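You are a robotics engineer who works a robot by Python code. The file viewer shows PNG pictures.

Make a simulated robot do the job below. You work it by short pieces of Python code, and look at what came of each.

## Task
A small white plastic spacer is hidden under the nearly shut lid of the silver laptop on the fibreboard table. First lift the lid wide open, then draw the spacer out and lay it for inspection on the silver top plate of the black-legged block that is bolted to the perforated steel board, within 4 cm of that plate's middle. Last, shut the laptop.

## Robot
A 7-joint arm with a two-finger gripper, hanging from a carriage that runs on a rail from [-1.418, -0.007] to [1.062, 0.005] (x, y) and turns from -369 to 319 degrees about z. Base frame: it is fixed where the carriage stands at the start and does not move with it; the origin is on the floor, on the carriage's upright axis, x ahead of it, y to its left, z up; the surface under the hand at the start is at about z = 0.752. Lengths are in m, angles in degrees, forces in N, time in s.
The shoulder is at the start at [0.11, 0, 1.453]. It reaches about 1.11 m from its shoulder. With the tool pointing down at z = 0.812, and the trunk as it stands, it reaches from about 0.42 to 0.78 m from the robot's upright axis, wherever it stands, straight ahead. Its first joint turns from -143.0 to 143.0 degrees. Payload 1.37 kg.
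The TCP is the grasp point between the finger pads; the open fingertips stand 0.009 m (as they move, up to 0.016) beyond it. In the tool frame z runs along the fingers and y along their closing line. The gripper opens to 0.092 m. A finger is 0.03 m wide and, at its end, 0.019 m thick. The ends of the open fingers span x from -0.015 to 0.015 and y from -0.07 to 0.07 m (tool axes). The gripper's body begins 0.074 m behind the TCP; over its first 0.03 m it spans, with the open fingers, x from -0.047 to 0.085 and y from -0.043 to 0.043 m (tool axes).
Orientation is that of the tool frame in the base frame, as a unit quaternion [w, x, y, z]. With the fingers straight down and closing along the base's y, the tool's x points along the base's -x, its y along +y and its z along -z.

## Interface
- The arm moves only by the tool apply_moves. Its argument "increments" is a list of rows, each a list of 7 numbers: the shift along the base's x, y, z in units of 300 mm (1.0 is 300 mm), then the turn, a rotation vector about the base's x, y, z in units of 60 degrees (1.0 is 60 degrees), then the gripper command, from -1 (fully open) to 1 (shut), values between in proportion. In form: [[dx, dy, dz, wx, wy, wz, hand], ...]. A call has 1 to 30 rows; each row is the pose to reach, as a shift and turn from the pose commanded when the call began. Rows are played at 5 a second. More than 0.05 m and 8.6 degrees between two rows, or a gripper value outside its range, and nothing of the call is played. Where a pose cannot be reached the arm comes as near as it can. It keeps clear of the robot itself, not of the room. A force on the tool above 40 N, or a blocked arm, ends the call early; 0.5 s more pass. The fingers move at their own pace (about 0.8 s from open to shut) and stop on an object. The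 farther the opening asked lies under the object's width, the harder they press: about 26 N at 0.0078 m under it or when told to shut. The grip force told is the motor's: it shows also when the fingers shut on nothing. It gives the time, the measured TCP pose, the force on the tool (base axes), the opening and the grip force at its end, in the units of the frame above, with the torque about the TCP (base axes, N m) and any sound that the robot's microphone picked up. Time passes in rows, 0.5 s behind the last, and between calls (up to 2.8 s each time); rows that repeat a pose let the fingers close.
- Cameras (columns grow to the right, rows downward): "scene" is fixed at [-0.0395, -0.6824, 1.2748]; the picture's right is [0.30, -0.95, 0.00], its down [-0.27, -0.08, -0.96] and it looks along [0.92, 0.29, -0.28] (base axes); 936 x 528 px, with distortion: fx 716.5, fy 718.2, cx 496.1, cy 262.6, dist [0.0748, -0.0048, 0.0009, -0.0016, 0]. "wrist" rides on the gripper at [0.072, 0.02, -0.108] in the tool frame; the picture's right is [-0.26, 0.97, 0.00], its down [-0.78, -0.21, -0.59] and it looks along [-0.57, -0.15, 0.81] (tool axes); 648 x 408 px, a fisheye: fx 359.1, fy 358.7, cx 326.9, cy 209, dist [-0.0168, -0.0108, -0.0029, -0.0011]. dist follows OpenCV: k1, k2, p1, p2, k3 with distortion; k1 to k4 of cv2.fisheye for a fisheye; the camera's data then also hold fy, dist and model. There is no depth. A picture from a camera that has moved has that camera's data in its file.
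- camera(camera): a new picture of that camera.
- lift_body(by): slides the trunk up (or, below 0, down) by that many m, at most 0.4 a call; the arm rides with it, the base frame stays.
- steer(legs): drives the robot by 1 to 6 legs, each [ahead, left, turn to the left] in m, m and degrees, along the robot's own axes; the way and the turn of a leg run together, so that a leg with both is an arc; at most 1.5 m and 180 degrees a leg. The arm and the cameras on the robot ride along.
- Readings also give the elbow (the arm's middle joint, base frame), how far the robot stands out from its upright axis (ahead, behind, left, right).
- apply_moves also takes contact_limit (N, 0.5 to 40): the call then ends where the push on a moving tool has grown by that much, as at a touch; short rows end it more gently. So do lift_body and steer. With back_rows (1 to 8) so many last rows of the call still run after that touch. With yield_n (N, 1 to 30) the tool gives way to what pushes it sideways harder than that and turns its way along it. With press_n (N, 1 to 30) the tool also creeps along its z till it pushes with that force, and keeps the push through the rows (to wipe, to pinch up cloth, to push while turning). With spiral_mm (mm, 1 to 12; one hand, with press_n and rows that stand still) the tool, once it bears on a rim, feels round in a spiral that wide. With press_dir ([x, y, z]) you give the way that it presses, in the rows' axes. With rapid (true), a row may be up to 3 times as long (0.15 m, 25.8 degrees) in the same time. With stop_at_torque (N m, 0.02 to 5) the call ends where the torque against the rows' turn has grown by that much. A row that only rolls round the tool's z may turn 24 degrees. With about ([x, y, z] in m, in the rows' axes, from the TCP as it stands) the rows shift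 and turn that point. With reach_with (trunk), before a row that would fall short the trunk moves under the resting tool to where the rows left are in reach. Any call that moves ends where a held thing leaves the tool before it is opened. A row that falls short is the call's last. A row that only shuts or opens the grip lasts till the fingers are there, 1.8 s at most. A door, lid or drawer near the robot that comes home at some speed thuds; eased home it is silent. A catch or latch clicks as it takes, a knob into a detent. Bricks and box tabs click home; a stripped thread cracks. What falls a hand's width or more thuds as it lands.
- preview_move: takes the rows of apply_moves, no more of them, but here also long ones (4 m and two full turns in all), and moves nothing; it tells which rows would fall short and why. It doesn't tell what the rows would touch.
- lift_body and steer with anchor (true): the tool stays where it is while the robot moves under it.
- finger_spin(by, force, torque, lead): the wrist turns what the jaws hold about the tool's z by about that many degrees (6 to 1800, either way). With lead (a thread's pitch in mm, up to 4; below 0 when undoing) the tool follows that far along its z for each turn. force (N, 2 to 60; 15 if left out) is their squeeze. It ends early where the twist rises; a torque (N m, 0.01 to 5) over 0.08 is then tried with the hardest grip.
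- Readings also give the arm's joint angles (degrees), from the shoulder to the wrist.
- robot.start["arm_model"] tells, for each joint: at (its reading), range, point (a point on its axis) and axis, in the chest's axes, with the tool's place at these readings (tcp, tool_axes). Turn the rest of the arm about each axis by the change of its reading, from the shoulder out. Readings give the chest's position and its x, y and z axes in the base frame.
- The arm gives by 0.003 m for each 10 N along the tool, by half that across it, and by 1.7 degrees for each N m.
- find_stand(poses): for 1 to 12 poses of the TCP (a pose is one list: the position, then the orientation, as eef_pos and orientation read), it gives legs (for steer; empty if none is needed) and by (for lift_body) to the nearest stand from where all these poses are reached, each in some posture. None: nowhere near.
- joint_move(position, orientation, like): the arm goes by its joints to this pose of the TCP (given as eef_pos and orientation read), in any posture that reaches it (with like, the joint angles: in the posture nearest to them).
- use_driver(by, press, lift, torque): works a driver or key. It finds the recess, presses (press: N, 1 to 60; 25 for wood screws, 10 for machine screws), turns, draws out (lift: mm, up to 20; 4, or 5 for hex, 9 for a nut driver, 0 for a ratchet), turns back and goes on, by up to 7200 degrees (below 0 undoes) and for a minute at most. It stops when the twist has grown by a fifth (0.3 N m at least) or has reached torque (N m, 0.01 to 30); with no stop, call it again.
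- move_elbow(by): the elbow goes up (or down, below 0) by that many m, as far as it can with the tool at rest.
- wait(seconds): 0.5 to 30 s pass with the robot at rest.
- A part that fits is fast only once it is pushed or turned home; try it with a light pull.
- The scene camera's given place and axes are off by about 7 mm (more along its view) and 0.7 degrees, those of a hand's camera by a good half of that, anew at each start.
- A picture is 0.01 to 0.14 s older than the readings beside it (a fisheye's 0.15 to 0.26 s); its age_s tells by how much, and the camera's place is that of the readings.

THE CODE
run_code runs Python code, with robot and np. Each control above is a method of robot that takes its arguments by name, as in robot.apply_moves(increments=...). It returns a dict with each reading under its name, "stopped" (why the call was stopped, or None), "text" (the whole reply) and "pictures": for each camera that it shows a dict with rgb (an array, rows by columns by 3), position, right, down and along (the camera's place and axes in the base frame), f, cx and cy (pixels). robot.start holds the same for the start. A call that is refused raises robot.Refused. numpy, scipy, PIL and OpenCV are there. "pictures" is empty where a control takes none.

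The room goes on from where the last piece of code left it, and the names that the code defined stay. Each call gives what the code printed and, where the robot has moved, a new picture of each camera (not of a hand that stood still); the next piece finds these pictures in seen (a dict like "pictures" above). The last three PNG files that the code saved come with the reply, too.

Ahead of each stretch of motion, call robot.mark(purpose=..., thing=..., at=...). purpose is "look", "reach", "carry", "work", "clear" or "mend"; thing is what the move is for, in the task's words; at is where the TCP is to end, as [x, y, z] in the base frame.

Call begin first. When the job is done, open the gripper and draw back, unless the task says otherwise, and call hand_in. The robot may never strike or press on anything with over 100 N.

Request:
begin()

```text
The code runs in /workdir/runs/start0.
time_s: 0.0
eef_pos: [0.7983, 0.0086, 1.1924]
orientation: [0.0, 0.0, 1.0, 0.0]
wrist_force: [-0.8, -0.1, 0.4]
ft_torque: [0.03, 0.02, -0.01]
grip_width: 0.0918
gripper_force: 0.0
joint angles: [27.1, 35.2, -17.8, 3.9, 10.3, -39.3, 12.2]
elbow: [0.5762, -0.041, 1.4123]
trunk travel left (down, up): [-0.285, 0.296]
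robot x, y, heading: [0.0043, -0.0033, 0.2]
stands out: [0.86, 0.14, 0.104, 0.155]
chest position: [0.0, 0.0002, 1.3679]
chest axes: [[1.0, 0.0, 0.0], [0.0, 1.0, 0.0], [0.0, 0.0, 1.0]]
at 0 s; pictures: scene, wrist
```

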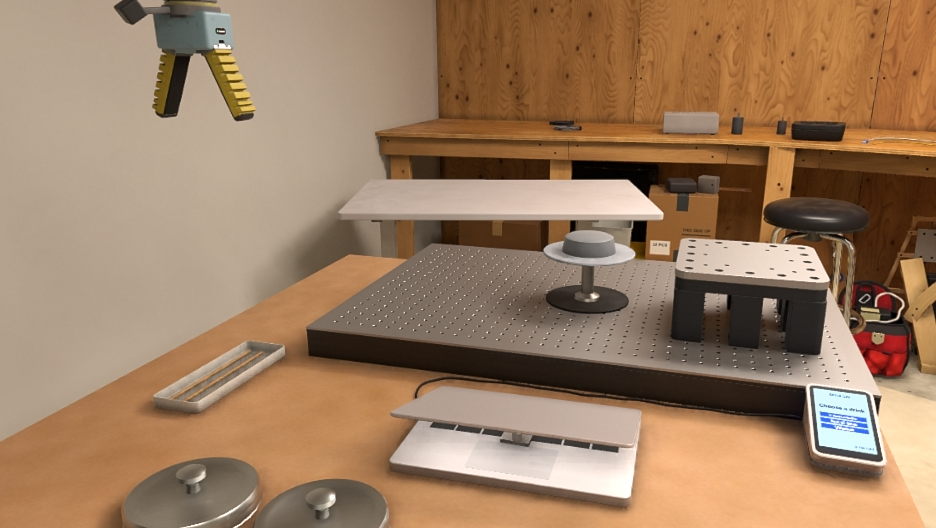

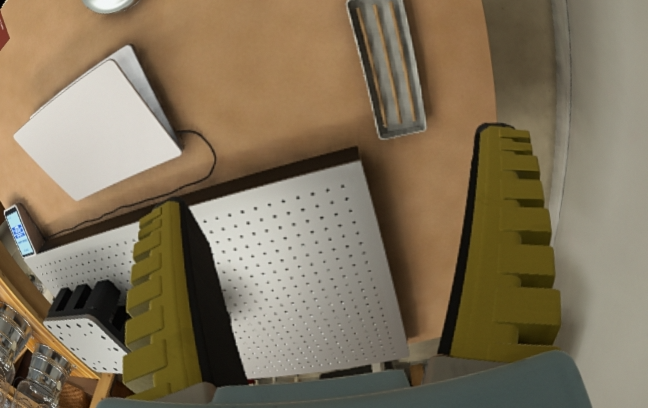

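```python
import pprint, cv2
from PIL import Image
s=robot.start
for k,v in s.items():
    if k!='pictures': print(k, ':', v)
for n,p in s['pictures'].items():
    print(n,{k:v for k,v in p.items() if k!='rgb'})
def crop(p,box,sc,name):
    im=Image.fromarray(p['rgb'] if isinstance(p,dict) else p).crop(box)
    im=im.resize((im.width*sc,im.height*sc),Image.BICUBIC); im.save(name)
P0=s['pictures']
crop(P0['scene'],(370,360,670,520),5,'a.png')
crop(P0['wrist'],(0,20,230,220),5,'b.png')
crop(P0['scene'],(650,210,860,370),6,'c.png')
```

```text
stopped : None
text : time_s: 0.0
eef_pos: [0.7983, 0.0086, 1.1924]
orientation: [0.0, 0.0, 1.0, 0.0]
wrist_force: [-0.8, -0.1, 0.4]
ft_torque: [0.03, 0.02, -0.01]
grip_width: 0.0918
gripper_force: 0.0
joint angles: [27.1, 35.2, -17.8, 3.9, 10.3, -39.3, 12.2]
elbow: [0.5762, -0.041, 1.4123]
trunk travel left (down, up): [-0.285, 0.296]
robot x, y, heading: [0.0043, -0.0033, 0.2]
stands out: [0.86, 0.14, 0.104, 0.155]
chest position: [0.0, 0.0002, 1.3679]
chest axes: [[1.0, 0.0, 0.0], [0.0, 1.0, 0.0], [0.0, 0.0, 1.0]]
time_s : 0.0
eef_pos : [0.7983, 0.0086, 1.1924]
orientation : [0.0, 0.0, 1.0, 0.0]
wrist_force : [-0.8, -0.1, 0.4]
ft_torque : [0.03, 0.02, -0.01]
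grip_width : 0.0918
gripper_force : 0.0
joint angles : [27.1, 35.2, -17.8, 3.9, 10.3, -39.3, 12.2]
elbow : [0.5762, -0.041, 1.4123]
trunk travel left (down, up) : [-0.285, 0.296]
robot x, y, heading : [0.0043, -0.0033, 0.2]
stands out : [0.86, 0.14, 0.104, 0.155]
chest position : [0.0, 0.0002, 1.3679]
chest axes : [[1.0, 0.0, 0.0], [0.0, 1.0, 0.0], [0.0, 0.0, 1.0]]
arm_model : {'at': [27.14, 35.24, -17.77, 3.87, 10.26, -39.34, 12.22], 'range': [[-141.0, 141.0], [-24.0, 37.0], [-36.0, 36.0], [-17.0, 37.0], [-164.0, 164.0], [-39.0, 39.0], [-172.0, 172.0]], 'point': [[0.11, 0.0, 0.085], [0.2022, -0.0473, -0.0784], [0.3257, -0.0872, -0.0424], [0.5794, -0.0405, 0.0438], [0.6382, -0.0278, 0.0758], [0.7983, 0.0069, 0.0382], [0.7983, 0.0069, -0.0218]], 'axis': [[0.0, 0.0, -1.0], [-1.3686, -2.6696, 0.0], [0.4824, -0.2473, -1.9251], [0.5067, -3.9174, 0.6303], [0.863, 0.1871, 0.4693], [0.6354, -2.9319, 0.0007], [-0.0006, -0.0004, -1.0]], 'slides': [False, False, False, False, False, False, False], 'tcp': [0.7982, 0.0068, -0.1748], 'tool_axes': [[-1.0, -0.0001, 0.0006], [-0.0001, 1.0, -0.0004], [-0.0006, -0.0004, -1.0]]}
scene {'position': array([-0.0395, -0.6824,  1.2748]), 'right': array([ 0.3032, -0.9529,  0.    ]), 'down': array([-0.2658, -0.0846, -0.9603]), 'along': array([ 0.9151,  0.2912, -0.279 ]), 'f': 716.5, 'cx': 496.1, 'cy': 262.6, 'fy': 718.2, 'dist': array([ 0.0748, -0.0048,  0.0009, -0.0016,  0.    ]), 'model': 'radial', 'age_s': 0.04}
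wrist {'position': array([0.7264, 0.0265, 1.3015]), 'right': array([ 2.604e-01,  9.655e-01, -7.000e-04]), 'down': array([ 0.7802, -0.21  ,  0.5891]), 'along': array([ 0.5687, -0.1539, -0.8081]), 'f': 359.1, 'cx': 326.9, 'cy': 209.0, 'fy': 358.7, 'dist': array([-0.0168, -0.0108, -0.0029, -0.0011]), 'model': 'fisheye', 'age_s': 0.181}
at 0 s; pictures: a.png, b.png, c.png
```

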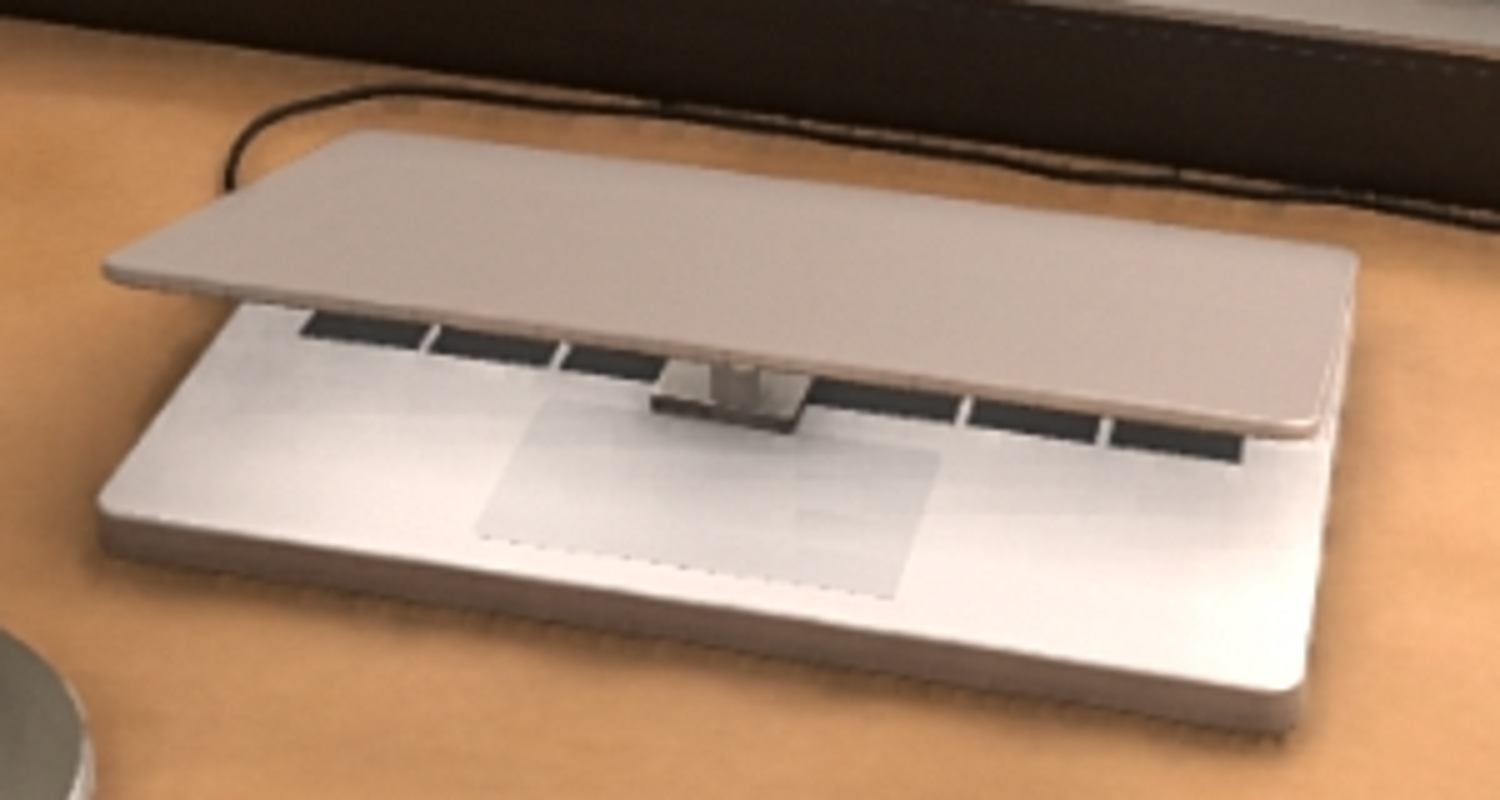

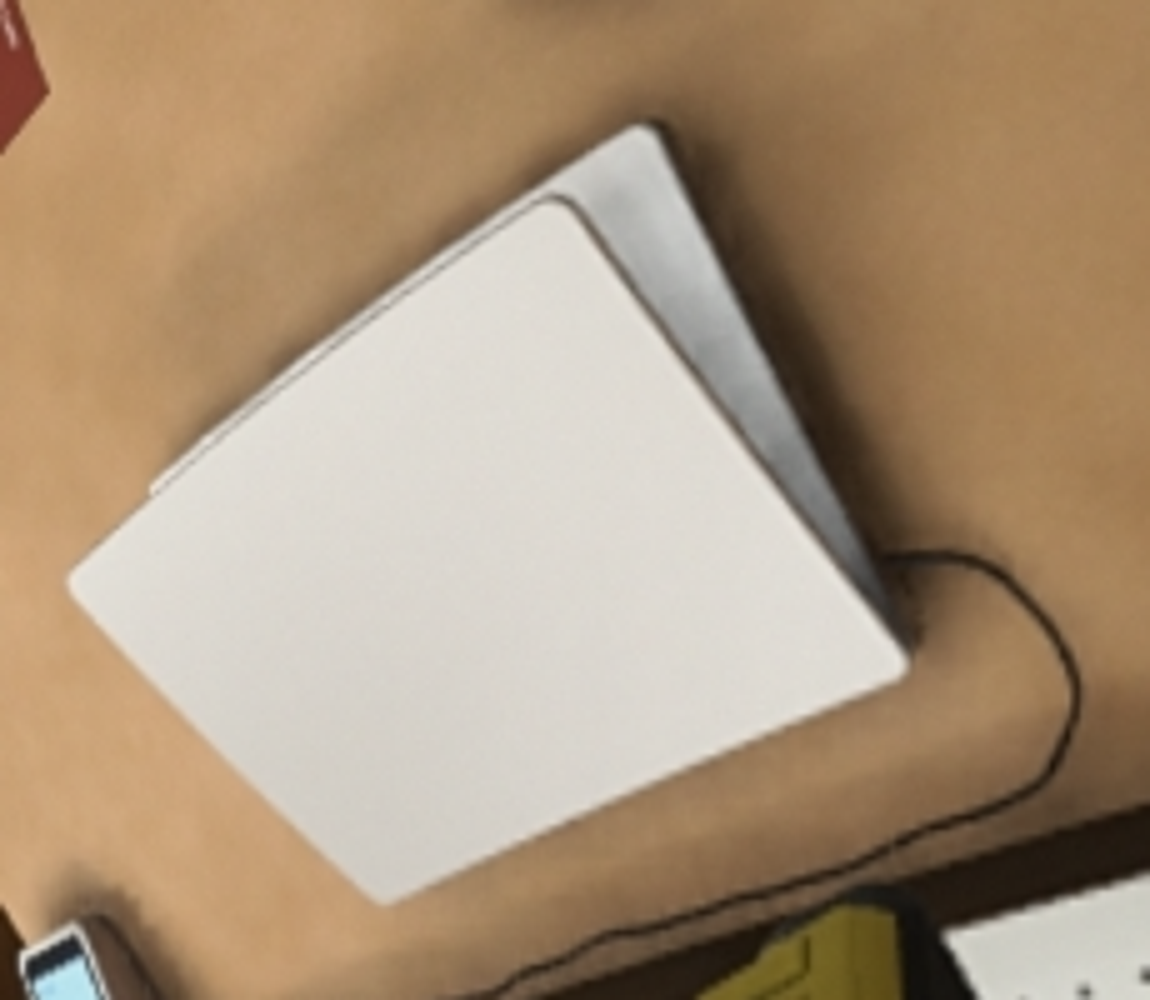

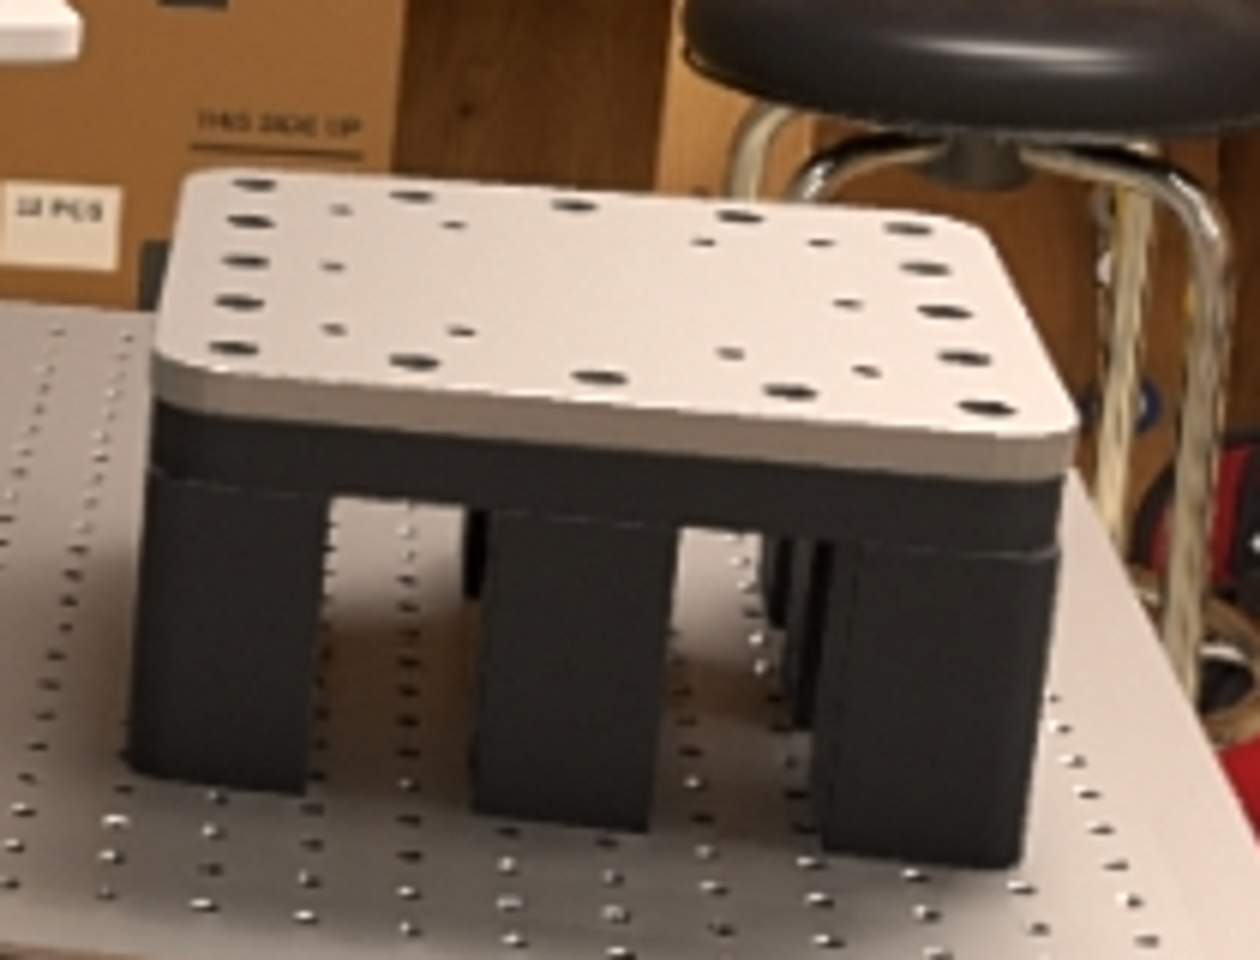

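```python
from scipy.spatial.transform import Rotation as R
np.set_printoptions(precision=4,suppress=True,linewidth=150)
def Rc(p): return np.stack([p['right'],p['down'],p['along']],1)
def ray(p,uv):
    K=np.array([[p['f'],0,p['cx']],[0,p['fy'],p['cy']],[0,0,1]])
    u=np.array(uv,float).reshape(1,1,2)
    if p['model']=='fisheye': n=cv2.fisheye.undistortPoints(u,K,np.array(p['dist']))
    else: n=cv2.undistortPoints(u,K,np.array(p['dist']))
    d=Rc(p)@np.r_[n.ravel(),1]; return np.array(p['position']),d/np.linalg.norm(d)
def proj(p,X):
    X=np.atleast_2d(X).astype(float); c=(X-p['position'])@Rc(p)
    if p['model']=='fisheye':
        r=np.hypot(c[:,0],c[:,1]); th=np.arctan2(r,c[:,2]); k=p['dist']
        td=th*(1+k[0]*th**2+k[1]*th**4+k[2]*th**6+k[3]*th**8)
        x=c[:,0]/r*td;y=c[:,1]/r*td
    else:
        a=c[:,0]/c[:,2];b=c[:,1]/c[:,2];r2=a*a+b*b;k=p['dist'];g=1+k[0]*r2+k[1]*r2**2+k[4]*r2**3
        x=a*g+2*k[2]*a*b+k[3]*(r2+2*a*a); y=b*g+k[2]*(r2+2*b*b)+2*k[3]*a*b
    return np.stack([x*p['f']+p['cx'],y*p['fy']+p['cy']],1)
def onz(p,uv,z):
    o,d=ray(p,uv); return o+d*(z-o[2])/d[2]
def tri(*obs):
    A=np.zeros((3,3));b=np.zeros(3);rs=[ray(p,uv) for p,uv in obs]
    for o,d in rs:
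        M=np.eye(3)-np.outer(d,d);A+=M;b+=M@o
    X=np.linalg.solve(A,b)
    return X,[round(float(np.linalg.norm(np.cross(X-o,d))),4) for o,d in rs]
S=P0['scene'];W=P0['wrist']
def cs(x,y): return (370+(x+.5)/5-.5,360+(y+.5)/5-.5)
def cw(x,y): return (0+(x+.5)/5-.5,20+(y+.5)/5-.5)
pts={'lidFL':((92,268),(558,186)),'lidFR':((1322,428),(62,580)),'lidBL':((355,127),(915,668)),'lidBR':((1360,250),(383,912)),'baseFL':((92,508),(650,117)),'baseFR':((1303,695),(146,490))}
for k,(a,b) in pts.items():
    print(k,tri((S,cs(*a)),(W,cw(*b))))
print('table corner',onz(S,cs(1295,738),.752),onz(S,cs(98,550),.752))
print('board corner', tri((S,(307,327)),(W,(360,161))), tri((S,(308,356)),(W,(358,147))))
print('tcp',proj(S,s['eef_pos']))
crop(W,(20,260,160,400),7,'a.png')
crop(S,(90,0,290,140),6,'b.png')
crop(S,(480,415,560,460),16,'c.png')
```

```text
lidFL (array([ 0.7095, -0.2974,  0.8325]), [0.002, 0.002])
lidFR (array([ 0.7262, -0.6081,  0.8338]), [0.0005, 0.0005])
lidBL (array([ 0.9173, -0.2856,  0.7742]), [0.001, 0.001])
lidBR (array([ 0.9363, -0.5967,  0.7739]), [0.001, 0.001])
baseFL (array([ 0.7019, -0.2978,  0.768 ]), [0.0027, 0.0027])
baseFR (array([ 0.717 , -0.6077,  0.7688]), [0.0006, 0.0006])
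table corner [ 0.7252 -0.6059  0.752 ] [ 0.7111 -0.2971  0.752 ]
board corner (array([1.0011, 0.0044, 0.8058]), [0.003, 0.003]) (array([1.0026, 0.006 , 0.7503]), [0.0013, 0.0013])
tcp [[198.6508 113.9235]]
at 0 s; pictures: a.png, b.png, c.png
```

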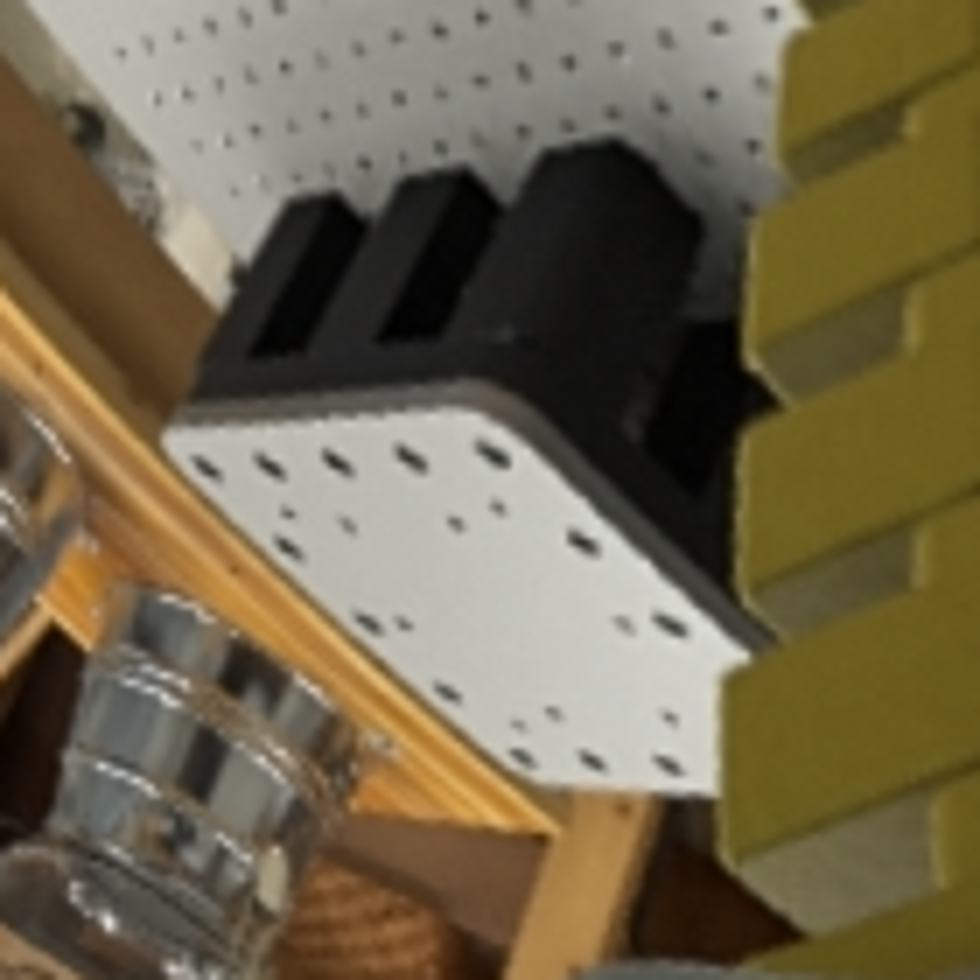

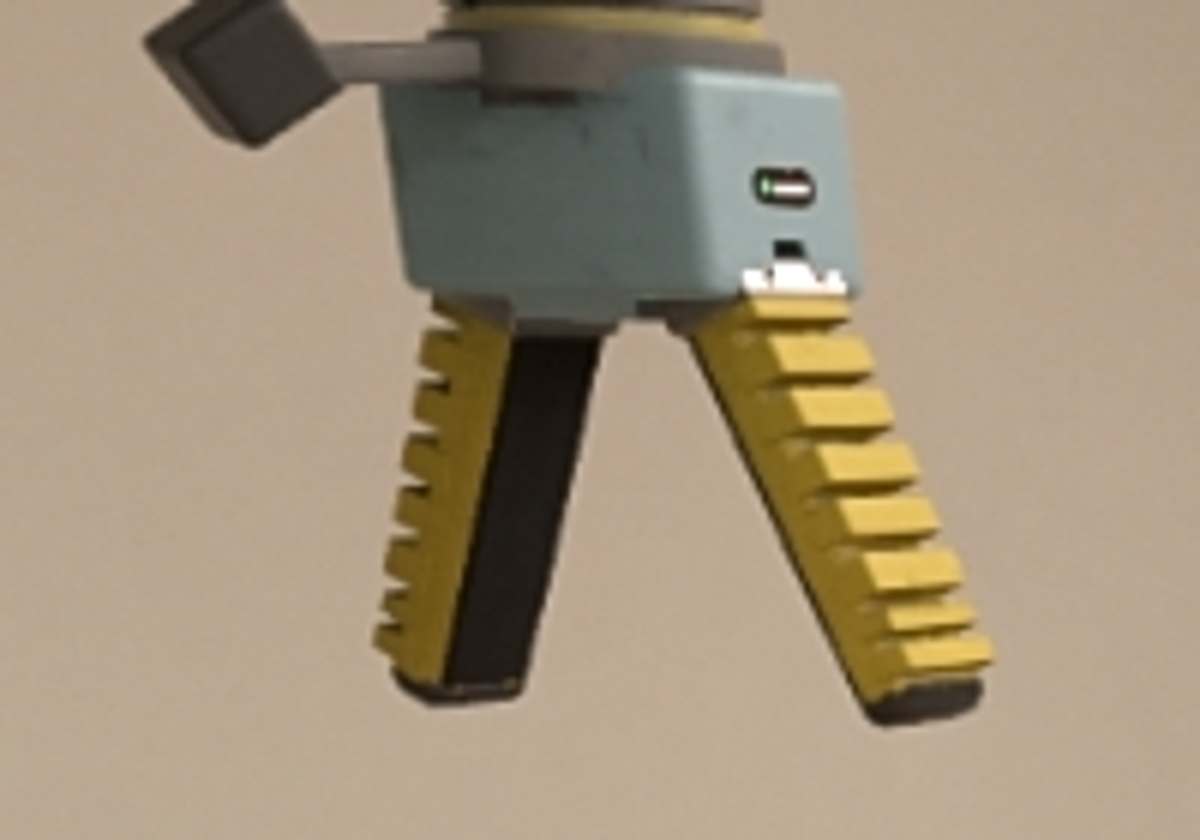

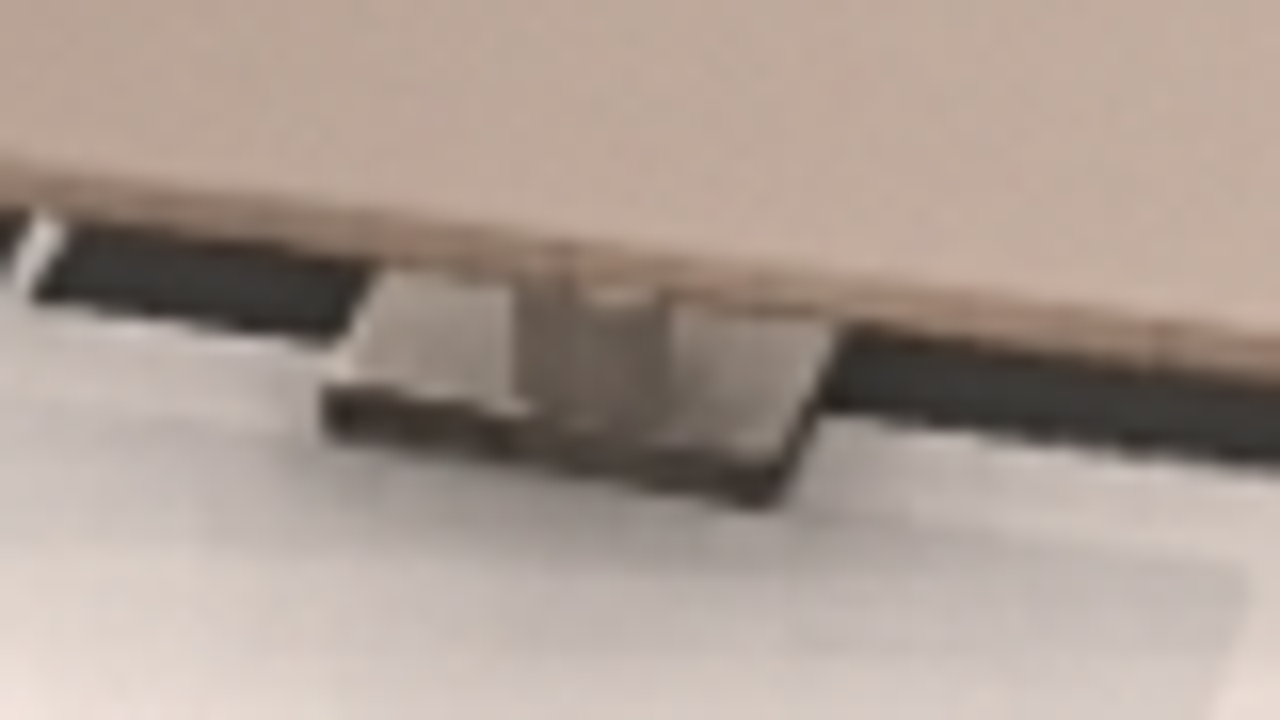

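```python
def cs2(x,y): return (650+(x+.5)/6-.5,210+(y+.5)/6-.5)
def cw2(x,y): return (20+(x+.5)/7-.5,260+(y+.5)/7-.5)
hs={'FL':((233,348),(492,455)),'FM':((600,378),(337,463)),'FR':((987,408),(207,468)),'BR':((908,229),(521,757)),'BM':((574,205),(668,766)),'ML':((245,261),(671,625)),'MR':((944,312),(369,623))}
H={}
for k,(a,b) in hs.items():
    H[k]=tri((S,cs2(*a)),(W,cw2(*b))); print(k,H[k])
print('centre',(H['FL'][0]+H['BR'][0])/2,(H['FM'][0]+H['BM'][0])/2,(H['ML'][0]+H['MR'][0])/2)
def cs3(x,y): return (480+(x+.5)/16-.5,415+(y+.5)/16-.5)
print('spacer',onz(S,cs3(322,435),.769),onz(S,cs3(778,510),.769))
for z in (.76,.78,.8): print(z,'pot',onz(S,(322,512),z),onz(S,(388,512),z),onz(W,(108,13),z),onz(S,(192,492),z),'red',onz(W,(9,38),z))
print('stand',onz(S,(587,299),.805))
yaw=np.radians(3.1)
def ori(pitch,yw=yaw):
    return R.from_euler('z',yw)*R.from_euler('y',-(90-pitch),degrees=True)*R.from_quat([0,1,0,0])
def q(r): x=r.as_quat(); return [float(x[3]),float(x[0]),float(x[1]),float(x[2])]
def pose(p,r): return [float(v) for v in p]+q(r)
print(ori(35).as_matrix())
lap=[pose([.66,-.455,.84],ori(35)),pose([.72,-.452,.80],ori(35)),pose([.79,-.45,.93],ori(60)),pose([.9,-.445,.99],ori(80)),pose([.98,-.44,.97],ori(90)),pose([.81,-.45,.785],ori(90))]
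blk=[pose([1.27,-.72,.94],ori(90)),pose([1.27,-.72,1.03],ori(90))]
cl=[pose([1.04,-.44,1.03],ori(90)),pose([1.04,-.44,.97],ori(90)),pose([.85,-.45,.97],ori(90)),pose([.73,-.45,.79],ori(90))]
for n,ps in [('lap',lap),('blk',blk),('cl',cl),('blk+cl',blk+cl),('all',lap+blk+cl)]:
    r=robot.find_stand(poses=ps); print(n,r['text'])
```

```text
FL (array([ 1.1554, -0.64  ,  0.9336]), [0.002, 0.002])
FM (array([ 1.157 , -0.7354,  0.9337]), [0.0023, 0.0023])
FR (array([ 1.1585, -0.8305,  0.9341]), [0.0025, 0.0025])
BR (array([ 1.3497, -0.8262,  0.9341]), [0.0029, 0.0029])
BM (array([ 1.3495, -0.7312,  0.9337]), [0.0024, 0.0024])
ML (array([ 1.252 , -0.6379,  0.9331]), [0.002, 0.002])
MR (array([ 1.255 , -0.8283,  0.9339]), [0.0027, 0.0027])
centre [ 1.2525 -0.7331  0.9339] [ 1.2532 -0.7333  0.9337] [ 1.2535 -0.7331  0.9335]
spacer [ 0.7924 -0.4229  0.769 ] [ 0.7925 -0.4629  0.769 ]
0.76 pot [ 0.5973 -0.267   0.76  ] [ 0.6192 -0.3406  0.76  ] [ 0.631 -0.319  0.76 ] [ 0.5885 -0.0954  0.76  ] red [ 0.5327 -0.5806  0.76  ]
0.78 pot [ 0.5725 -0.2832  0.78  ] [ 0.5936 -0.3539  0.78  ] [ 0.6345 -0.3062  0.78  ] [ 0.5641 -0.1182  0.78  ] red [ 0.5399 -0.5582  0.78  ]
0.8 pot [ 0.5478 -0.2993  0.8   ] [ 0.568  -0.3671  0.8   ] [ 0.638  -0.2934  0.8   ] [ 0.5397 -0.141   0.8   ] red [ 0.547  -0.5358  0.8   ]
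stand [ 1.3086 -0.4442  0.805 ]
[[-0.5727 -0.0541  0.818 ]
 [-0.031   0.9985  0.0443]
 [-0.8192  0.     -0.5736]]
lap legs: [[0.3703, 0.0018, 0.0]]
by: 0.0
blk legs: [[1.0453, 0.005, 0.0], [0.0, 0.0, -15.0]]
by: -0.2
cl legs: [[0.5203, 0.0025, 0.0]]
by: 0.1
blk+cl legs: [[0.97, 0.0046, 0.0], [0.0, 0.0, -60.0]]
by: 0.1
all legs: None
by: None
at 0 s; pictures: scene, wrist
```

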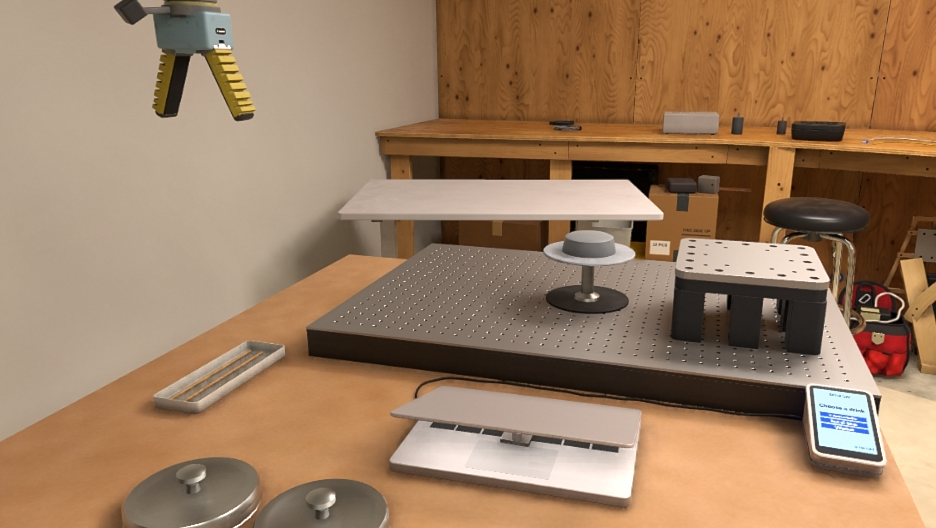

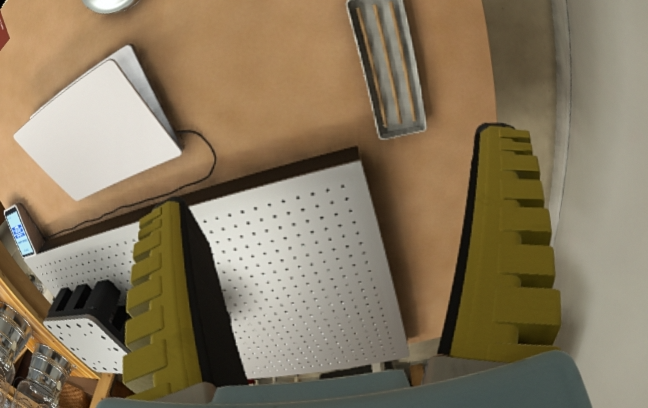

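```python
from scipy.optimize import least_squares
from scipy.spatial.transform import Slerp
AM=s['arm_model'];RNG=np.array(AM['range']);L=0.0682
def rx(a):c,s_=np.cos(a),np.sin(a);return np.array([[1,0,0],[0,c,-s_],[0,s_,c]])
def ry(a):c,s_=np.cos(a),np.sin(a);return np.array([[c,0,s_],[0,1,0],[-s_,0,c]])
def rz(a):c,s_=np.cos(a),np.sin(a);return np.array([[c,-s_,0],[s_,c,0],[0,0,1]])
def fk(qd,st=(0,0,1.3679)):
    a=np.radians(qd);M=rz(np.radians(st[1]));p=np.array([st[0],0,st[2]])+M@np.array([.11,0,0]);pts=[p]
    M=M@rz(-a[0])
    for f,n,an in((ry,3,-a[1]),(rx,2,-a[2]),(ry,4,-a[3])):
        for i in range(n):
            M=M@f(an);p=p-M[:,2]*L;pts.append(p)
    M=M@rz(-a[4]);p=p-M[:,2]*.061;pts.append(p)
    for l in(L,L,.06):
        M=M@ry(-a[5]);p=p-M[:,2]*l;pts.append(p)
    M=M@rz(-a[6]);p=p-M[:,2]*.153;pts.append(p)
    return p,M@np.diag([-1,1,-1.]),np.array(pts)
p,M,pts_=fk(AM['at'],(0,0,0));print(p,M,pts_)
def ik(p,r,st,q0,w=0.003):
    Mr=r.as_matrix();mid=RNG.mean(1);hw=(RNG[:,1]-RNG[:,0])/2
    def f(x):
        pp,M,_=fk(x,st)
        return np.r_[pp-p,0.2*R.from_matrix(M@Mr.T).as_rotvec(),w*((x-mid)/hw)**3,0.002*(x-q0)/hw]
    o=least_squares(f,np.clip(q0,RNG[:,0]+.01,RNG[:,1]-.01),bounds=(RNG[:,0],RNG[:,1]),x_scale=hw)
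    return o.x,np.linalg.norm(o.fun[:6])
def unp(ps): return np.array(ps[:3]),R.from_quat([ps[4],ps[5],ps[6],ps[3]])
def chain(ps,st,q0,pr=False):
    worst=0;em=0
    for x in ps:
        q0,e=ik(*unp(x),st,q0);m=np.max(np.abs((q0-RNG.mean(1))/((RNG[:,1]-RNG[:,0])/2)))
        worst=max(worst,m);em=max(em,e)
        if pr: print(np.round(x[:3],3),np.round(q0,0),round(e,4),round(m,2))
    return round(worst,2),round(em,4)
q00=np.array(AM['at'])
for x in(.2,.3,.4,.5,.6):
    print(x,[(dz,chain(lap,(x,0,1.368+dz),q00)) for dz in(-.1,0,.1,.2,.28)])
```

```text
[ 0.7985  0.0069 -0.1748] [[-1.     -0.0002 -0.0004]
 [-0.0002  1.     -0.0003]
 [ 0.0004 -0.0003 -1.    ]] [[ 0.11    0.      0.    ]
 [ 0.145  -0.018  -0.0557]
 [ 0.2022 -0.0473 -0.0785]
 [ 0.2606 -0.0772 -0.06  ]
 [ 0.3258 -0.0872 -0.0424]
 [ 0.3914 -0.0763 -0.0274]
 [ 0.4558 -0.0649 -0.0079]
 [ 0.5186 -0.0529  0.0158]
 [ 0.5795 -0.0405  0.0437]
 [ 0.6384 -0.0278  0.0757]
 [ 0.691  -0.0163  0.1044]
 [ 0.7564 -0.0022  0.091 ]
 [ 0.7986  0.007   0.0382]
 [ 0.7986  0.0069 -0.0218]
 [ 0.7985  0.0069 -0.1748]]
0.2 [(-0.1, (np.float64(1.0), np.float64(0.0434))), (0, (np.float64(0.84), np.float64(0.0475))), (0.1, (np.float64(0.76), np.float64(0.0607))), (0.2, (np.float64(0.75), np.float64(0.084))), (0.28, (np.float64(0.78), np.float64(0.1175)))]
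0.3 [(-0.1, (np.float64(1.0), np.float64(0.0639))), (0, (np.float64(1.0), np.float64(0.0435))), (0.1, (np.float64(0.89), np.float64(0.0096))), (0.2, (np.float64(0.77), np.float64(0.0318))), (0.28, (np.float64(0.8), np.float64(0.0755)))]
0.4 [(-0.1, (np.float64(1.0), np.float64(0.0863))), (0, (np.float64(1.0), np.float64(0.0638))), (0.1, (np.float64(1.0), np.float64(0.0257))), (0.2, (np.float64(0.84), np.float64(0.0076))), (0.28, (np.float64(0.81), np.float64(0.052)))]
0.5 [(-0.1, (np.float64(1.0), np.float64(0.1035))), (0, (np.float64(1.0), np.float64(0.0728))), (0.1, (np.float64(1.0), np.float64(0.0458))), (0.2, (np.float64(0.87), np.float64(0.0114))), (0.28, (np.float64(0.83), np.float64(0.054)))]
0.6 [(-0.1, (np.float64(1.0), np.float64(0.1026))), (0, (np.float64(1.0), np.float64(0.0939))), (0.1, (np.float64(1.0), np.float64(0.0673))), (0.2, (np.float64(0.9), np.float64(0.0234))), (0.28, (np.float64(0.84), np.float64(0.0643)))]
at 0 s; pictures: none, as the robot has not moved
```

```python
import time
t=time.time()
for st in[(.37,0,1.368),(.35,0,1.52),(.4,0,1.55),(.45,0,1.55)]:
    print(st);chain(lap,st,q00,True)
print(time.time()-t)
rng=np.random.default_rng(0)
def multi(ps,st,n=12):
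    out=[]
    for i in range(n):
        q0=rng.uniform(RNG[:,0],RNG[:,1])*.7
        x,e=ik(*unp(ps),st,q0)
        if e<.002: out.append(np.round(x))
    return out
for o in multi(lap[0],(.37,0,1.368),20):print(o)
print(time.time()-t)
```

```text
(0.37, 0, 1.368)
[ 0.66  -0.455  0.84 ] [ 141.   32.  -36.  -17.   91.  -19. -150.] 0.0063 1.0
[ 0.72  -0.452  0.8  ] [ 136.   29.  -33.  -16.   88.  -16. -150.] 0.0003 0.96
[ 0.79 -0.45  0.93] [116.  37. -36. -13.  67. -19. -95.] 0.0589 1.0
[ 0.9   -0.445  0.99 ] [101.  37. -36.  -5.  29. -25. -41.] 0.026 1.0
[ 0.98 -0.44  0.97] [ 83.  31. -28.  -1.   2. -29. -30.] 0.0001 0.79
[ 0.81  -0.45   0.785] [ 99.  31. -33. -12.   5. -15. -40.] 0.0002 0.92
(0.35, 0, 1.52)
[ 0.66  -0.455  0.84 ] [ 128.   21.  -17.  -10.   54.  -17. -142.] 0.0002 0.91
[ 0.72  -0.452  0.8  ] [ 114.   17.  -12.   -6.   53.  -18. -136.] 0.0001 0.81
[ 0.79 -0.45  0.93] [ 113.   32.  -36.  -16.   80.   -9. -116.] 0.0004 1.0
[ 0.9   -0.445  0.99 ] [ 92.  32. -31. -10.  15. -16. -42.] 0.0002 0.87
[ 0.98 -0.44  0.97] [ 53.  26.  -8.  -1.  -4. -25. -39.] 0.0001 0.64
[ 0.81  -0.45   0.785] [ 72.  20. -11.  -3. -14. -17. -46.] 0.0 0.51
(0.4, 0, 1.55)
[ 0.66  -0.455  0.84 ] [ 120.   20.  -10.   -8.   51.  -20. -145.] 0.0001 0.85
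[ 0.72  -0.452  0.8  ] [  96.   13.   -1.    3.   57.  -24. -129.] 0.0 0.75
[ 0.79 -0.45  0.93] [ 57.   6.  15.  21.  57. -29. -62.] 0.0 0.75
[ 0.9   -0.445  0.99 ] [ 29.  11.  22.  18.  45. -34. -43.] 0.0 0.86
[ 0.98 -0.44  0.97] [ 17.  19.  17.   6.  18. -29. -51.] 0.0 0.75
[ 0.81  -0.45   0.785] [ 30.  15.  14.   3.  22. -21. -64.] 0.0 0.54
(0.45, 0, 1.55)
[ 0.66  -0.455  0.84 ] [ 116.   20.   -5.   -8.   52.  -22. -148.] 0.0001 0.86
[ 0.72  -0.452  0.8  ] [  98.   15.    1.   -2.   59.  -24. -139.] 0.0001 0.81
[ 0.79 -0.45  0.93] [ 124.   31.  -36.  -17.   81.   -9. -131.] 0.0006 1.0
[ 0.9   -0.445  0.99 ] [ 95.  36. -35. -17.  49. -10. -72.] 0.0004 0.99
[ 0.98 -0.44  0.97] [ 83.  29. -25.  -8.  -4. -19. -34.] 0.0001 0.72
[ 0.81  -0.45   0.785] [ 93.  21. -17.  -7. -25. -13. -45.] 0.0 0.66
0.6539022922515869
[-125.   -2.  -32.  -17.  118.   26.   95.]
[ 74.   5.  22.  20.  96. -30. -79.]
[ 71.   4.  24.  20. -80.  29. 100.]
[ 71.   5.  23.  20. -80.  29. 100.]
[ 69.   4.  25.  19. -77.  28.  99.]
[ 79.   5.  18.  21.  90. -31. -78.]
[ 72.   5.  23.  20.  99. -29. -80.]
[ 80.   5.  18.  21.  90. -31. -78.]
[ 75.   5.  21.  20. -84.  30. 101.]
[ 72.   5.  23.  20. -82.  29. 100.]
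[ 73.   5.  22.  20. -82.  29. 100.]
1.3920063972473145
at 0 s; pictures: none, as the robot has not moved
```

```python
Hc=np.array([.9255,-.441,.770]);LL=.2175;ez=np.array([0,0,1.])
ex=np.array([np.cos(yaw),np.sin(yaw),0]);ey=np.cross(ez,ex)
def u_(t):t=np.radians(t);return -np.cos(t)*ex+np.sin(t)*ez
def n_(t):t=np.radians(t);return np.sin(t)*ex+np.cos(t)*ez
TIP=.016;HW=.013
def hook(th,al,d=.025):
    if al>th: return Hc+LL*u_(th)+(TIP-d)*u_(al)-HW*n_(al)
    return Hc+(LL-d)*u_(th)+TIP*u_(al)-HW*n_(al)
def push(th,al,d=.03):
    if al<th: return Hc+.005*n_(th)+LL*u_(th)+(TIP-d)*u_(al)+HW*n_(al)
    return Hc+.005*n_(th)+(LL-d)*u_(th)+TIP*u_(al)+HW*n_(al)
def openpath(a0=33,a1=75):
    ps=[pose(hook(13,a0)+.05*u_(a0)*0-.05*ex,ori(a0))]
    for th in np.linspace(13,110,7):
        al=a0+(a1-a0)*((th-13)/97)**1.5;ps.append(pose(hook(th,al),ori(al)))
    ps+=[pose([.85,-.445,.94],ori(85)),pose([.815,-.443,.87],ori(90)),pose([.815,-.443,.785],ori(90))]
    return ps
def closepath():
    return [pose([1.04,-.44,1.03],ori(90))]+[pose(push(th,90),ori(90)) for th in np.linspace(115,0,7)]
qn=np.array([20,10,5,10,20,-20,0.])
t=time.time()
for h in(0,-30,-60):
    print('heading',h)
    for z in(1.45,1.5,1.55,1.6):
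        print(z,'open',[(x,*map(float,chain(openpath(),(x,h,z),qn))) for x in(.35,.42,.5,.6,.7,.8)])
        print(z,'close',[(x,*map(float,chain(closepath(),(x,h,z),qn))) for x in(.5,.6,.7,.8,.9,1.)])
        print(z,'blk',[(x,*map(float,chain([pose([1.253,-.733,1.05],ori(90)),pose([1.253,-.733,.95],ori(90))],(x,h,z),qn))) for x in(.9,.95,1.,1.05)])
print(time.time()-t)
```

```text
heading 0
1.45 open [(0.35, 0.94, 0.0), (0.42, 0.96, 0.0001), (0.5, 0.97, 0.0001), (0.6, 0.97, 0.0001), (0.7, 1.0, 0.0703), (0.8, 1.0, 0.0738)]
1.45 close [(0.5, 1.0, 0.0002), (0.6, 1.0, 0.0146), (0.7, 1.0, 0.0159), (0.8, 1.0, 0.0147), (0.9, 1.0, 0.0136), (1.0, 1.0, 0.0139)]
1.45 blk [(0.9, 0.76, 0.0423), (0.95, 0.76, 0.0334), (1.0, 0.76, 0.0264), (1.05, 0.76, 0.0215)]
1.5 open [(0.35, 0.88, 0.0), (0.42, 0.9, 0.0), (0.5, 0.92, 0.0001), (0.6, 0.92, 0.0072), (0.7, 1.0, 0.0486), (0.8, 1.0, 0.0632)]
1.5 close [(0.5, 0.99, 0.0001), (0.6, 1.0, 0.0002), (0.7, 1.0, 0.0002), (0.8, 1.0, 0.0002), (0.9, 1.0, 0.0002), (1.0, 1.0, 0.0002)]
1.5 blk [(0.9, 0.71, 0.0525), (0.95, 0.71, 0.0435), (1.0, 0.71, 0.0365), (1.05, 0.71, 0.0315)]
1.55 open [(0.35, 0.8, 0.0032), (0.42, 0.84, 0.0045), (0.5, 1.0, 0.0124), (0.6, 0.87, 0.0292), (0.7, 1.0, 0.053), (0.8, 1.0, 0.0829)]
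1.55 close [(0.5, 0.92, 0.0001), (0.6, 0.98, 0.0001), (0.7, 1.0, 0.0001), (0.8, 1.0, 0.0001), (0.9, 1.0, 0.0001), (1.0, 1.0, 0.005)]
1.55 blk [(0.9, 0.66, 0.0654), (0.95, 0.66, 0.0562), (1.0, 0.66, 0.0491), (1.05, 0.66, 0.0441)]
1.6 open [(0.35, 0.8, 0.0284), (0.42, 0.81, 0.0299), (0.5, 0.83, 0.0371), (0.6, 1.0, 0.0528), (0.7, 0.9, 0.0755), (0.8, 1.0, 0.1043)]
1.6 close [(0.5, 0.85, 0.0), (0.6, 0.93, 0.0001), (0.7, 0.94, 0.0001), (0.8, 0.95, 0.0001), (0.9, 0.95, 0.0003), (1.0, 0.95, 0.0297)]
1.6 blk [(0.9, 0.62, 0.081), (0.95, 0.62, 0.0718), (1.0, 0.62, 0.0646), (1.05, 0.61, 0.0595)]
heading -30
1.45 open [(0.35, 0.95, 0.0001), (0.42, 0.97, 0.0001), (0.5, 0.97, 0.0001), (0.6, 0.97, 0.0001), (0.7, 0.98, 0.0001), (0.8, 1.0, 0.0983)]
1.45 close [(0.5, 1.0, 0.0076), (0.6, 1.0, 0.0159), (0.7, 1.0, 0.0145), (0.8, 1.0, 0.0111), (0.9, 1.0, 0.0083), (1.0, 1.0, 0.0085)]
1.45 blk [(0.9, 0.79, 0.0131), (0.95, 0.82, 0.0032), (1.0, 0.83, 0.0), (1.05, 0.84, 0.0)]
1.5 open [(0.35, 0.9, 0.0), (0.42, 0.91, 0.0), (0.5, 0.92, 0.0001), (0.6, 0.92, 0.0001), (0.7, 1.0, 0.0762), (0.8, 1.0, 0.0819)]
1.5 close [(0.5, 1.0, 0.0001), (0.6, 1.0, 0.0002), (0.7, 1.0, 0.0002), (0.8, 1.0, 0.0002), (0.9, 1.0, 0.0001), (1.0, 1.0, 0.0001)]
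1.5 blk [(0.9, 0.73, 0.0231), (0.95, 0.78, 0.0131), (1.0, 0.79, 0.0052), (1.05, 0.8, 0.0002)]
1.55 open [(0.35, 0.83, 0.0), (0.42, 0.85, 0.0), (0.5, 0.87, 0.0), (0.6, 1.0, 0.0527), (0.7, 1.0, 0.0584), (0.8, 1.0, 0.0655)]
1.55 close [(0.5, 0.96, 0.0001), (0.6, 1.0, 0.0001), (0.7, 1.0, 0.0001), (0.8, 1.0, 0.0001), (0.9, 1.0, 0.0001), (1.0, 1.0, 0.0001)]
1.55 blk [(0.9, 0.68, 0.0356), (0.95, 0.7, 0.0256), (1.0, 0.75, 0.0176), (1.05, 0.76, 0.0118)]
1.6 open [(0.35, 0.82, 0.011), (0.42, 0.83, 0.0086), (0.5, 1.0, 0.0154), (0.6, 1.0, 0.0318), (0.7, 1.0, 0.0534), (0.8, 1.0, 0.0823)]
1.6 close [(0.5, 0.9, 0.0), (0.6, 0.94, 0.0001), (0.7, 0.95, 0.0001), (0.8, 0.95, 0.0001), (0.9, 0.95, 0.0001), (1.0, 0.95, 0.0015)]
1.6 blk [(0.9, 0.62, 0.0509), (0.95, 0.64, 0.0408), (1.0, 0.65, 0.0328), (1.05, 0.69, 0.0269)]
heading -60
1.45 open [(0.35, 0.95, 0.0001), (0.42, 0.96, 0.0001), (0.5, 0.97, 0.0001), (0.6, 0.97, 0.0001), (0.7, 0.97, 0.0001), (0.8, 1.0, 0.1166)]
1.45 close [(0.5, 1.0, 0.0043), (0.6, 1.0, 0.0159), (0.7, 1.0, 0.014), (0.8, 1.0, 0.0088), (0.9, 1.0, 0.0034), (1.0, 1.0, 0.0045)]
1.45 blk [(0.9, 0.83, 0.0003), (0.95, 0.84, 0.0001), (1.0, 0.86, 0.0001), (1.05, 0.88, 0.0001)]
1.5 open [(0.35, 0.89, 0.0), (0.42, 0.91, 0.0), (0.5, 0.92, 0.0001), (0.6, 0.92, 0.0001), (0.7, 0.94, 0.0001), (0.8, 1.0, 0.1013)]
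1.5 close [(0.5, 1.0, 0.0001), (0.6, 1.0, 0.0002), (0.7, 1.0, 0.0002), (0.8, 1.0, 0.0001), (0.9, 1.0, 0.0001), (1.0, 1.0, 0.0001)]
1.5 blk [(0.9, 0.79, 0.01), (0.95, 0.8, 0.0001), (1.0, 0.83, 0.0001), (1.05, 0.9, 0.0001)]
1.55 open [(0.35, 0.83, 0.0), (0.42, 0.85, 0.0), (0.5, 0.86, 0.0), (0.6, 0.87, 0.0), (0.7, 1.0, 0.0769), (0.8, 1.0, 0.0834)]
1.55 close [(0.5, 0.96, 0.0001), (0.6, 1.0, 0.0001), (0.7, 1.0, 0.0001), (0.8, 1.0, 0.0001), (0.9, 1.0, 0.0001), (1.0, 1.0, 0.0001)]
1.55 blk [(0.9, 0.72, 0.0224), (0.95, 0.77, 0.0105), (1.0, 0.79, 0.0006), (1.05, 0.84, 0.0001)]
1.6 open [(0.35, 0.76, 0.0119), (0.42, 0.79, 0.0001), (0.5, 0.81, 0.0001), (0.6, 1.0, 0.0449), (0.7, 1.0, 0.0555), (0.8, 1.0, 0.0627)]
1.6 close [(0.5, 0.89, 0.0), (0.6, 0.94, 0.0001), (0.7, 0.95, 0.0001), (0.8, 0.96, 0.0001), (0.9, 0.96, 0.0001), (1.0, 0.96, 0.0001)]
1.6 blk [(0.9, 0.64, 0.0376), (0.95, 0.72, 0.0255), (1.0, 0.75, 0.0156), (1.05, 0.78, 0.0078)]
28.839921474456787
at 0 s; pictures: none, as the robot has not moved
```

```python
def rows_from(p0,r0,path):
    return [[*map(float,(np.array(p)-p0)/.3),*map(float,np.degrees((r*r0.inv()).as_rotvec())/60),float(g)] for p,r,g in path]
def rel(ps,st,cur=(0,0,1.3679)):
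    p,r=unp(ps);Rz=R.from_euler('z',cur[1]-st[1],degrees=True)
    return Rz.apply(p-[st[0],0,st[2]])+[cur[0],0,cur[2]],Rz*r
p0=np.array(s['eef_pos']);r0=R.from_quat([0,1,0,0])
for st in[(.42,-60,1.55),(.40,-60,1.57),(.36,-60,1.55),(.45,-60,1.6)]:
    path=[(*rel(x,st),1) for x in openpath()]
    r=robot.preview_move(increments=rows_from(p0,r0,path));print(st,r['text'])
print(r.keys())
chain(openpath(),(.40,-60,1.56),q00,True)
```

```text
(0.42, -60, 1.55) would fall short: row 1, 2, 3, 4, 5, 6, 7, 8, 9, 10 (row 1: joint 3, 6 at its end (1 is at the shoulder); short by 0.547 m and 71.0 degrees; another posture of the arm reaches the last pose; with reach_with the robot looks for a place from which the rows are in reach)
(0.4, -60, 1.57) would fall short: row 1, 2, 3, 4, 5, 6, 7, 8, 9 (row 1: joint 3, 6 at its end (1 is at the shoulder); short by 0.557 m and 71.0 degrees; another posture of the arm reaches the last pose; with reach_with the robot looks for a place from which the rows are in reach)
(0.36, -60, 1.55) would fall short: row 1, 2, 3, 4, 5, 6, 7, 8 (row 1: joint 3, 6 at its end (1 is at the shoulder); short by 0.53 m and 70.0 degrees; another posture of the arm reaches the last pose; with reach_with the robot looks for a place from which the rows are in reach)
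(0.45, -60, 1.6) would fall short: row 1, 2, 3, 4, 5, 6, 7, 8, 9, 10 (row 1: joint 3, 6 at its end (1 is at the shoulder); short by 0.597 m and 72.0 degrees; another posture of the arm reaches the last pose; with reach_with the robot looks for a place from which the rows are in reach)
dict_keys(['stopped', 'text', 'would fall short', 'pictures'])
[ 0.664 -0.455  0.803] [  92.   11.  -20.   -6.   19.  -18. -136.] 0.0001 0.79
[ 0.714 -0.452  0.803] [  90.   10.  -21.   -5.   16.  -17. -132.] 0.0 0.77
[ 0.736 -0.451  0.86 ] [ 101.   12.  -29.  -11.   13.  -11. -123.] 0.0001 0.8
[ 0.77  -0.449  0.908] [  84.   21.  -36.  -16.   70.   -8. -146.] 0.0009 1.0
[ 0.813 -0.447  0.942] [  58.   27.  -36.  -17.  104.  -10. -151.] 0.0193 1.0
[ 0.865 -0.444  0.964] [  41.   31.  -36.  -17.  101.   -8. -129.] 0.0223 1.0
[ 0.92  -0.441  0.971] [  28.   33.  -36.  -17.   88.   -6. -101.] 0.0016 1.0
[ 0.975 -0.438  0.963] [ 20.  29. -29. -10.   6. -11. -30.] 0.0001 0.8
[ 0.85  -0.445  0.94 ] [ 28.  32. -35. -15.  14.  -9. -34.] 0.0003 0.97
[ 0.815 -0.443  0.87 ] [ 31.  26. -30. -12. -19. -12. -19.] 0.0001 0.82
[ 0.815 -0.443  0.785] [ 23.  19. -20.  -6. -32. -14. -27.] 0.0 0.6
at 0 s; pictures: scene, wrist
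```

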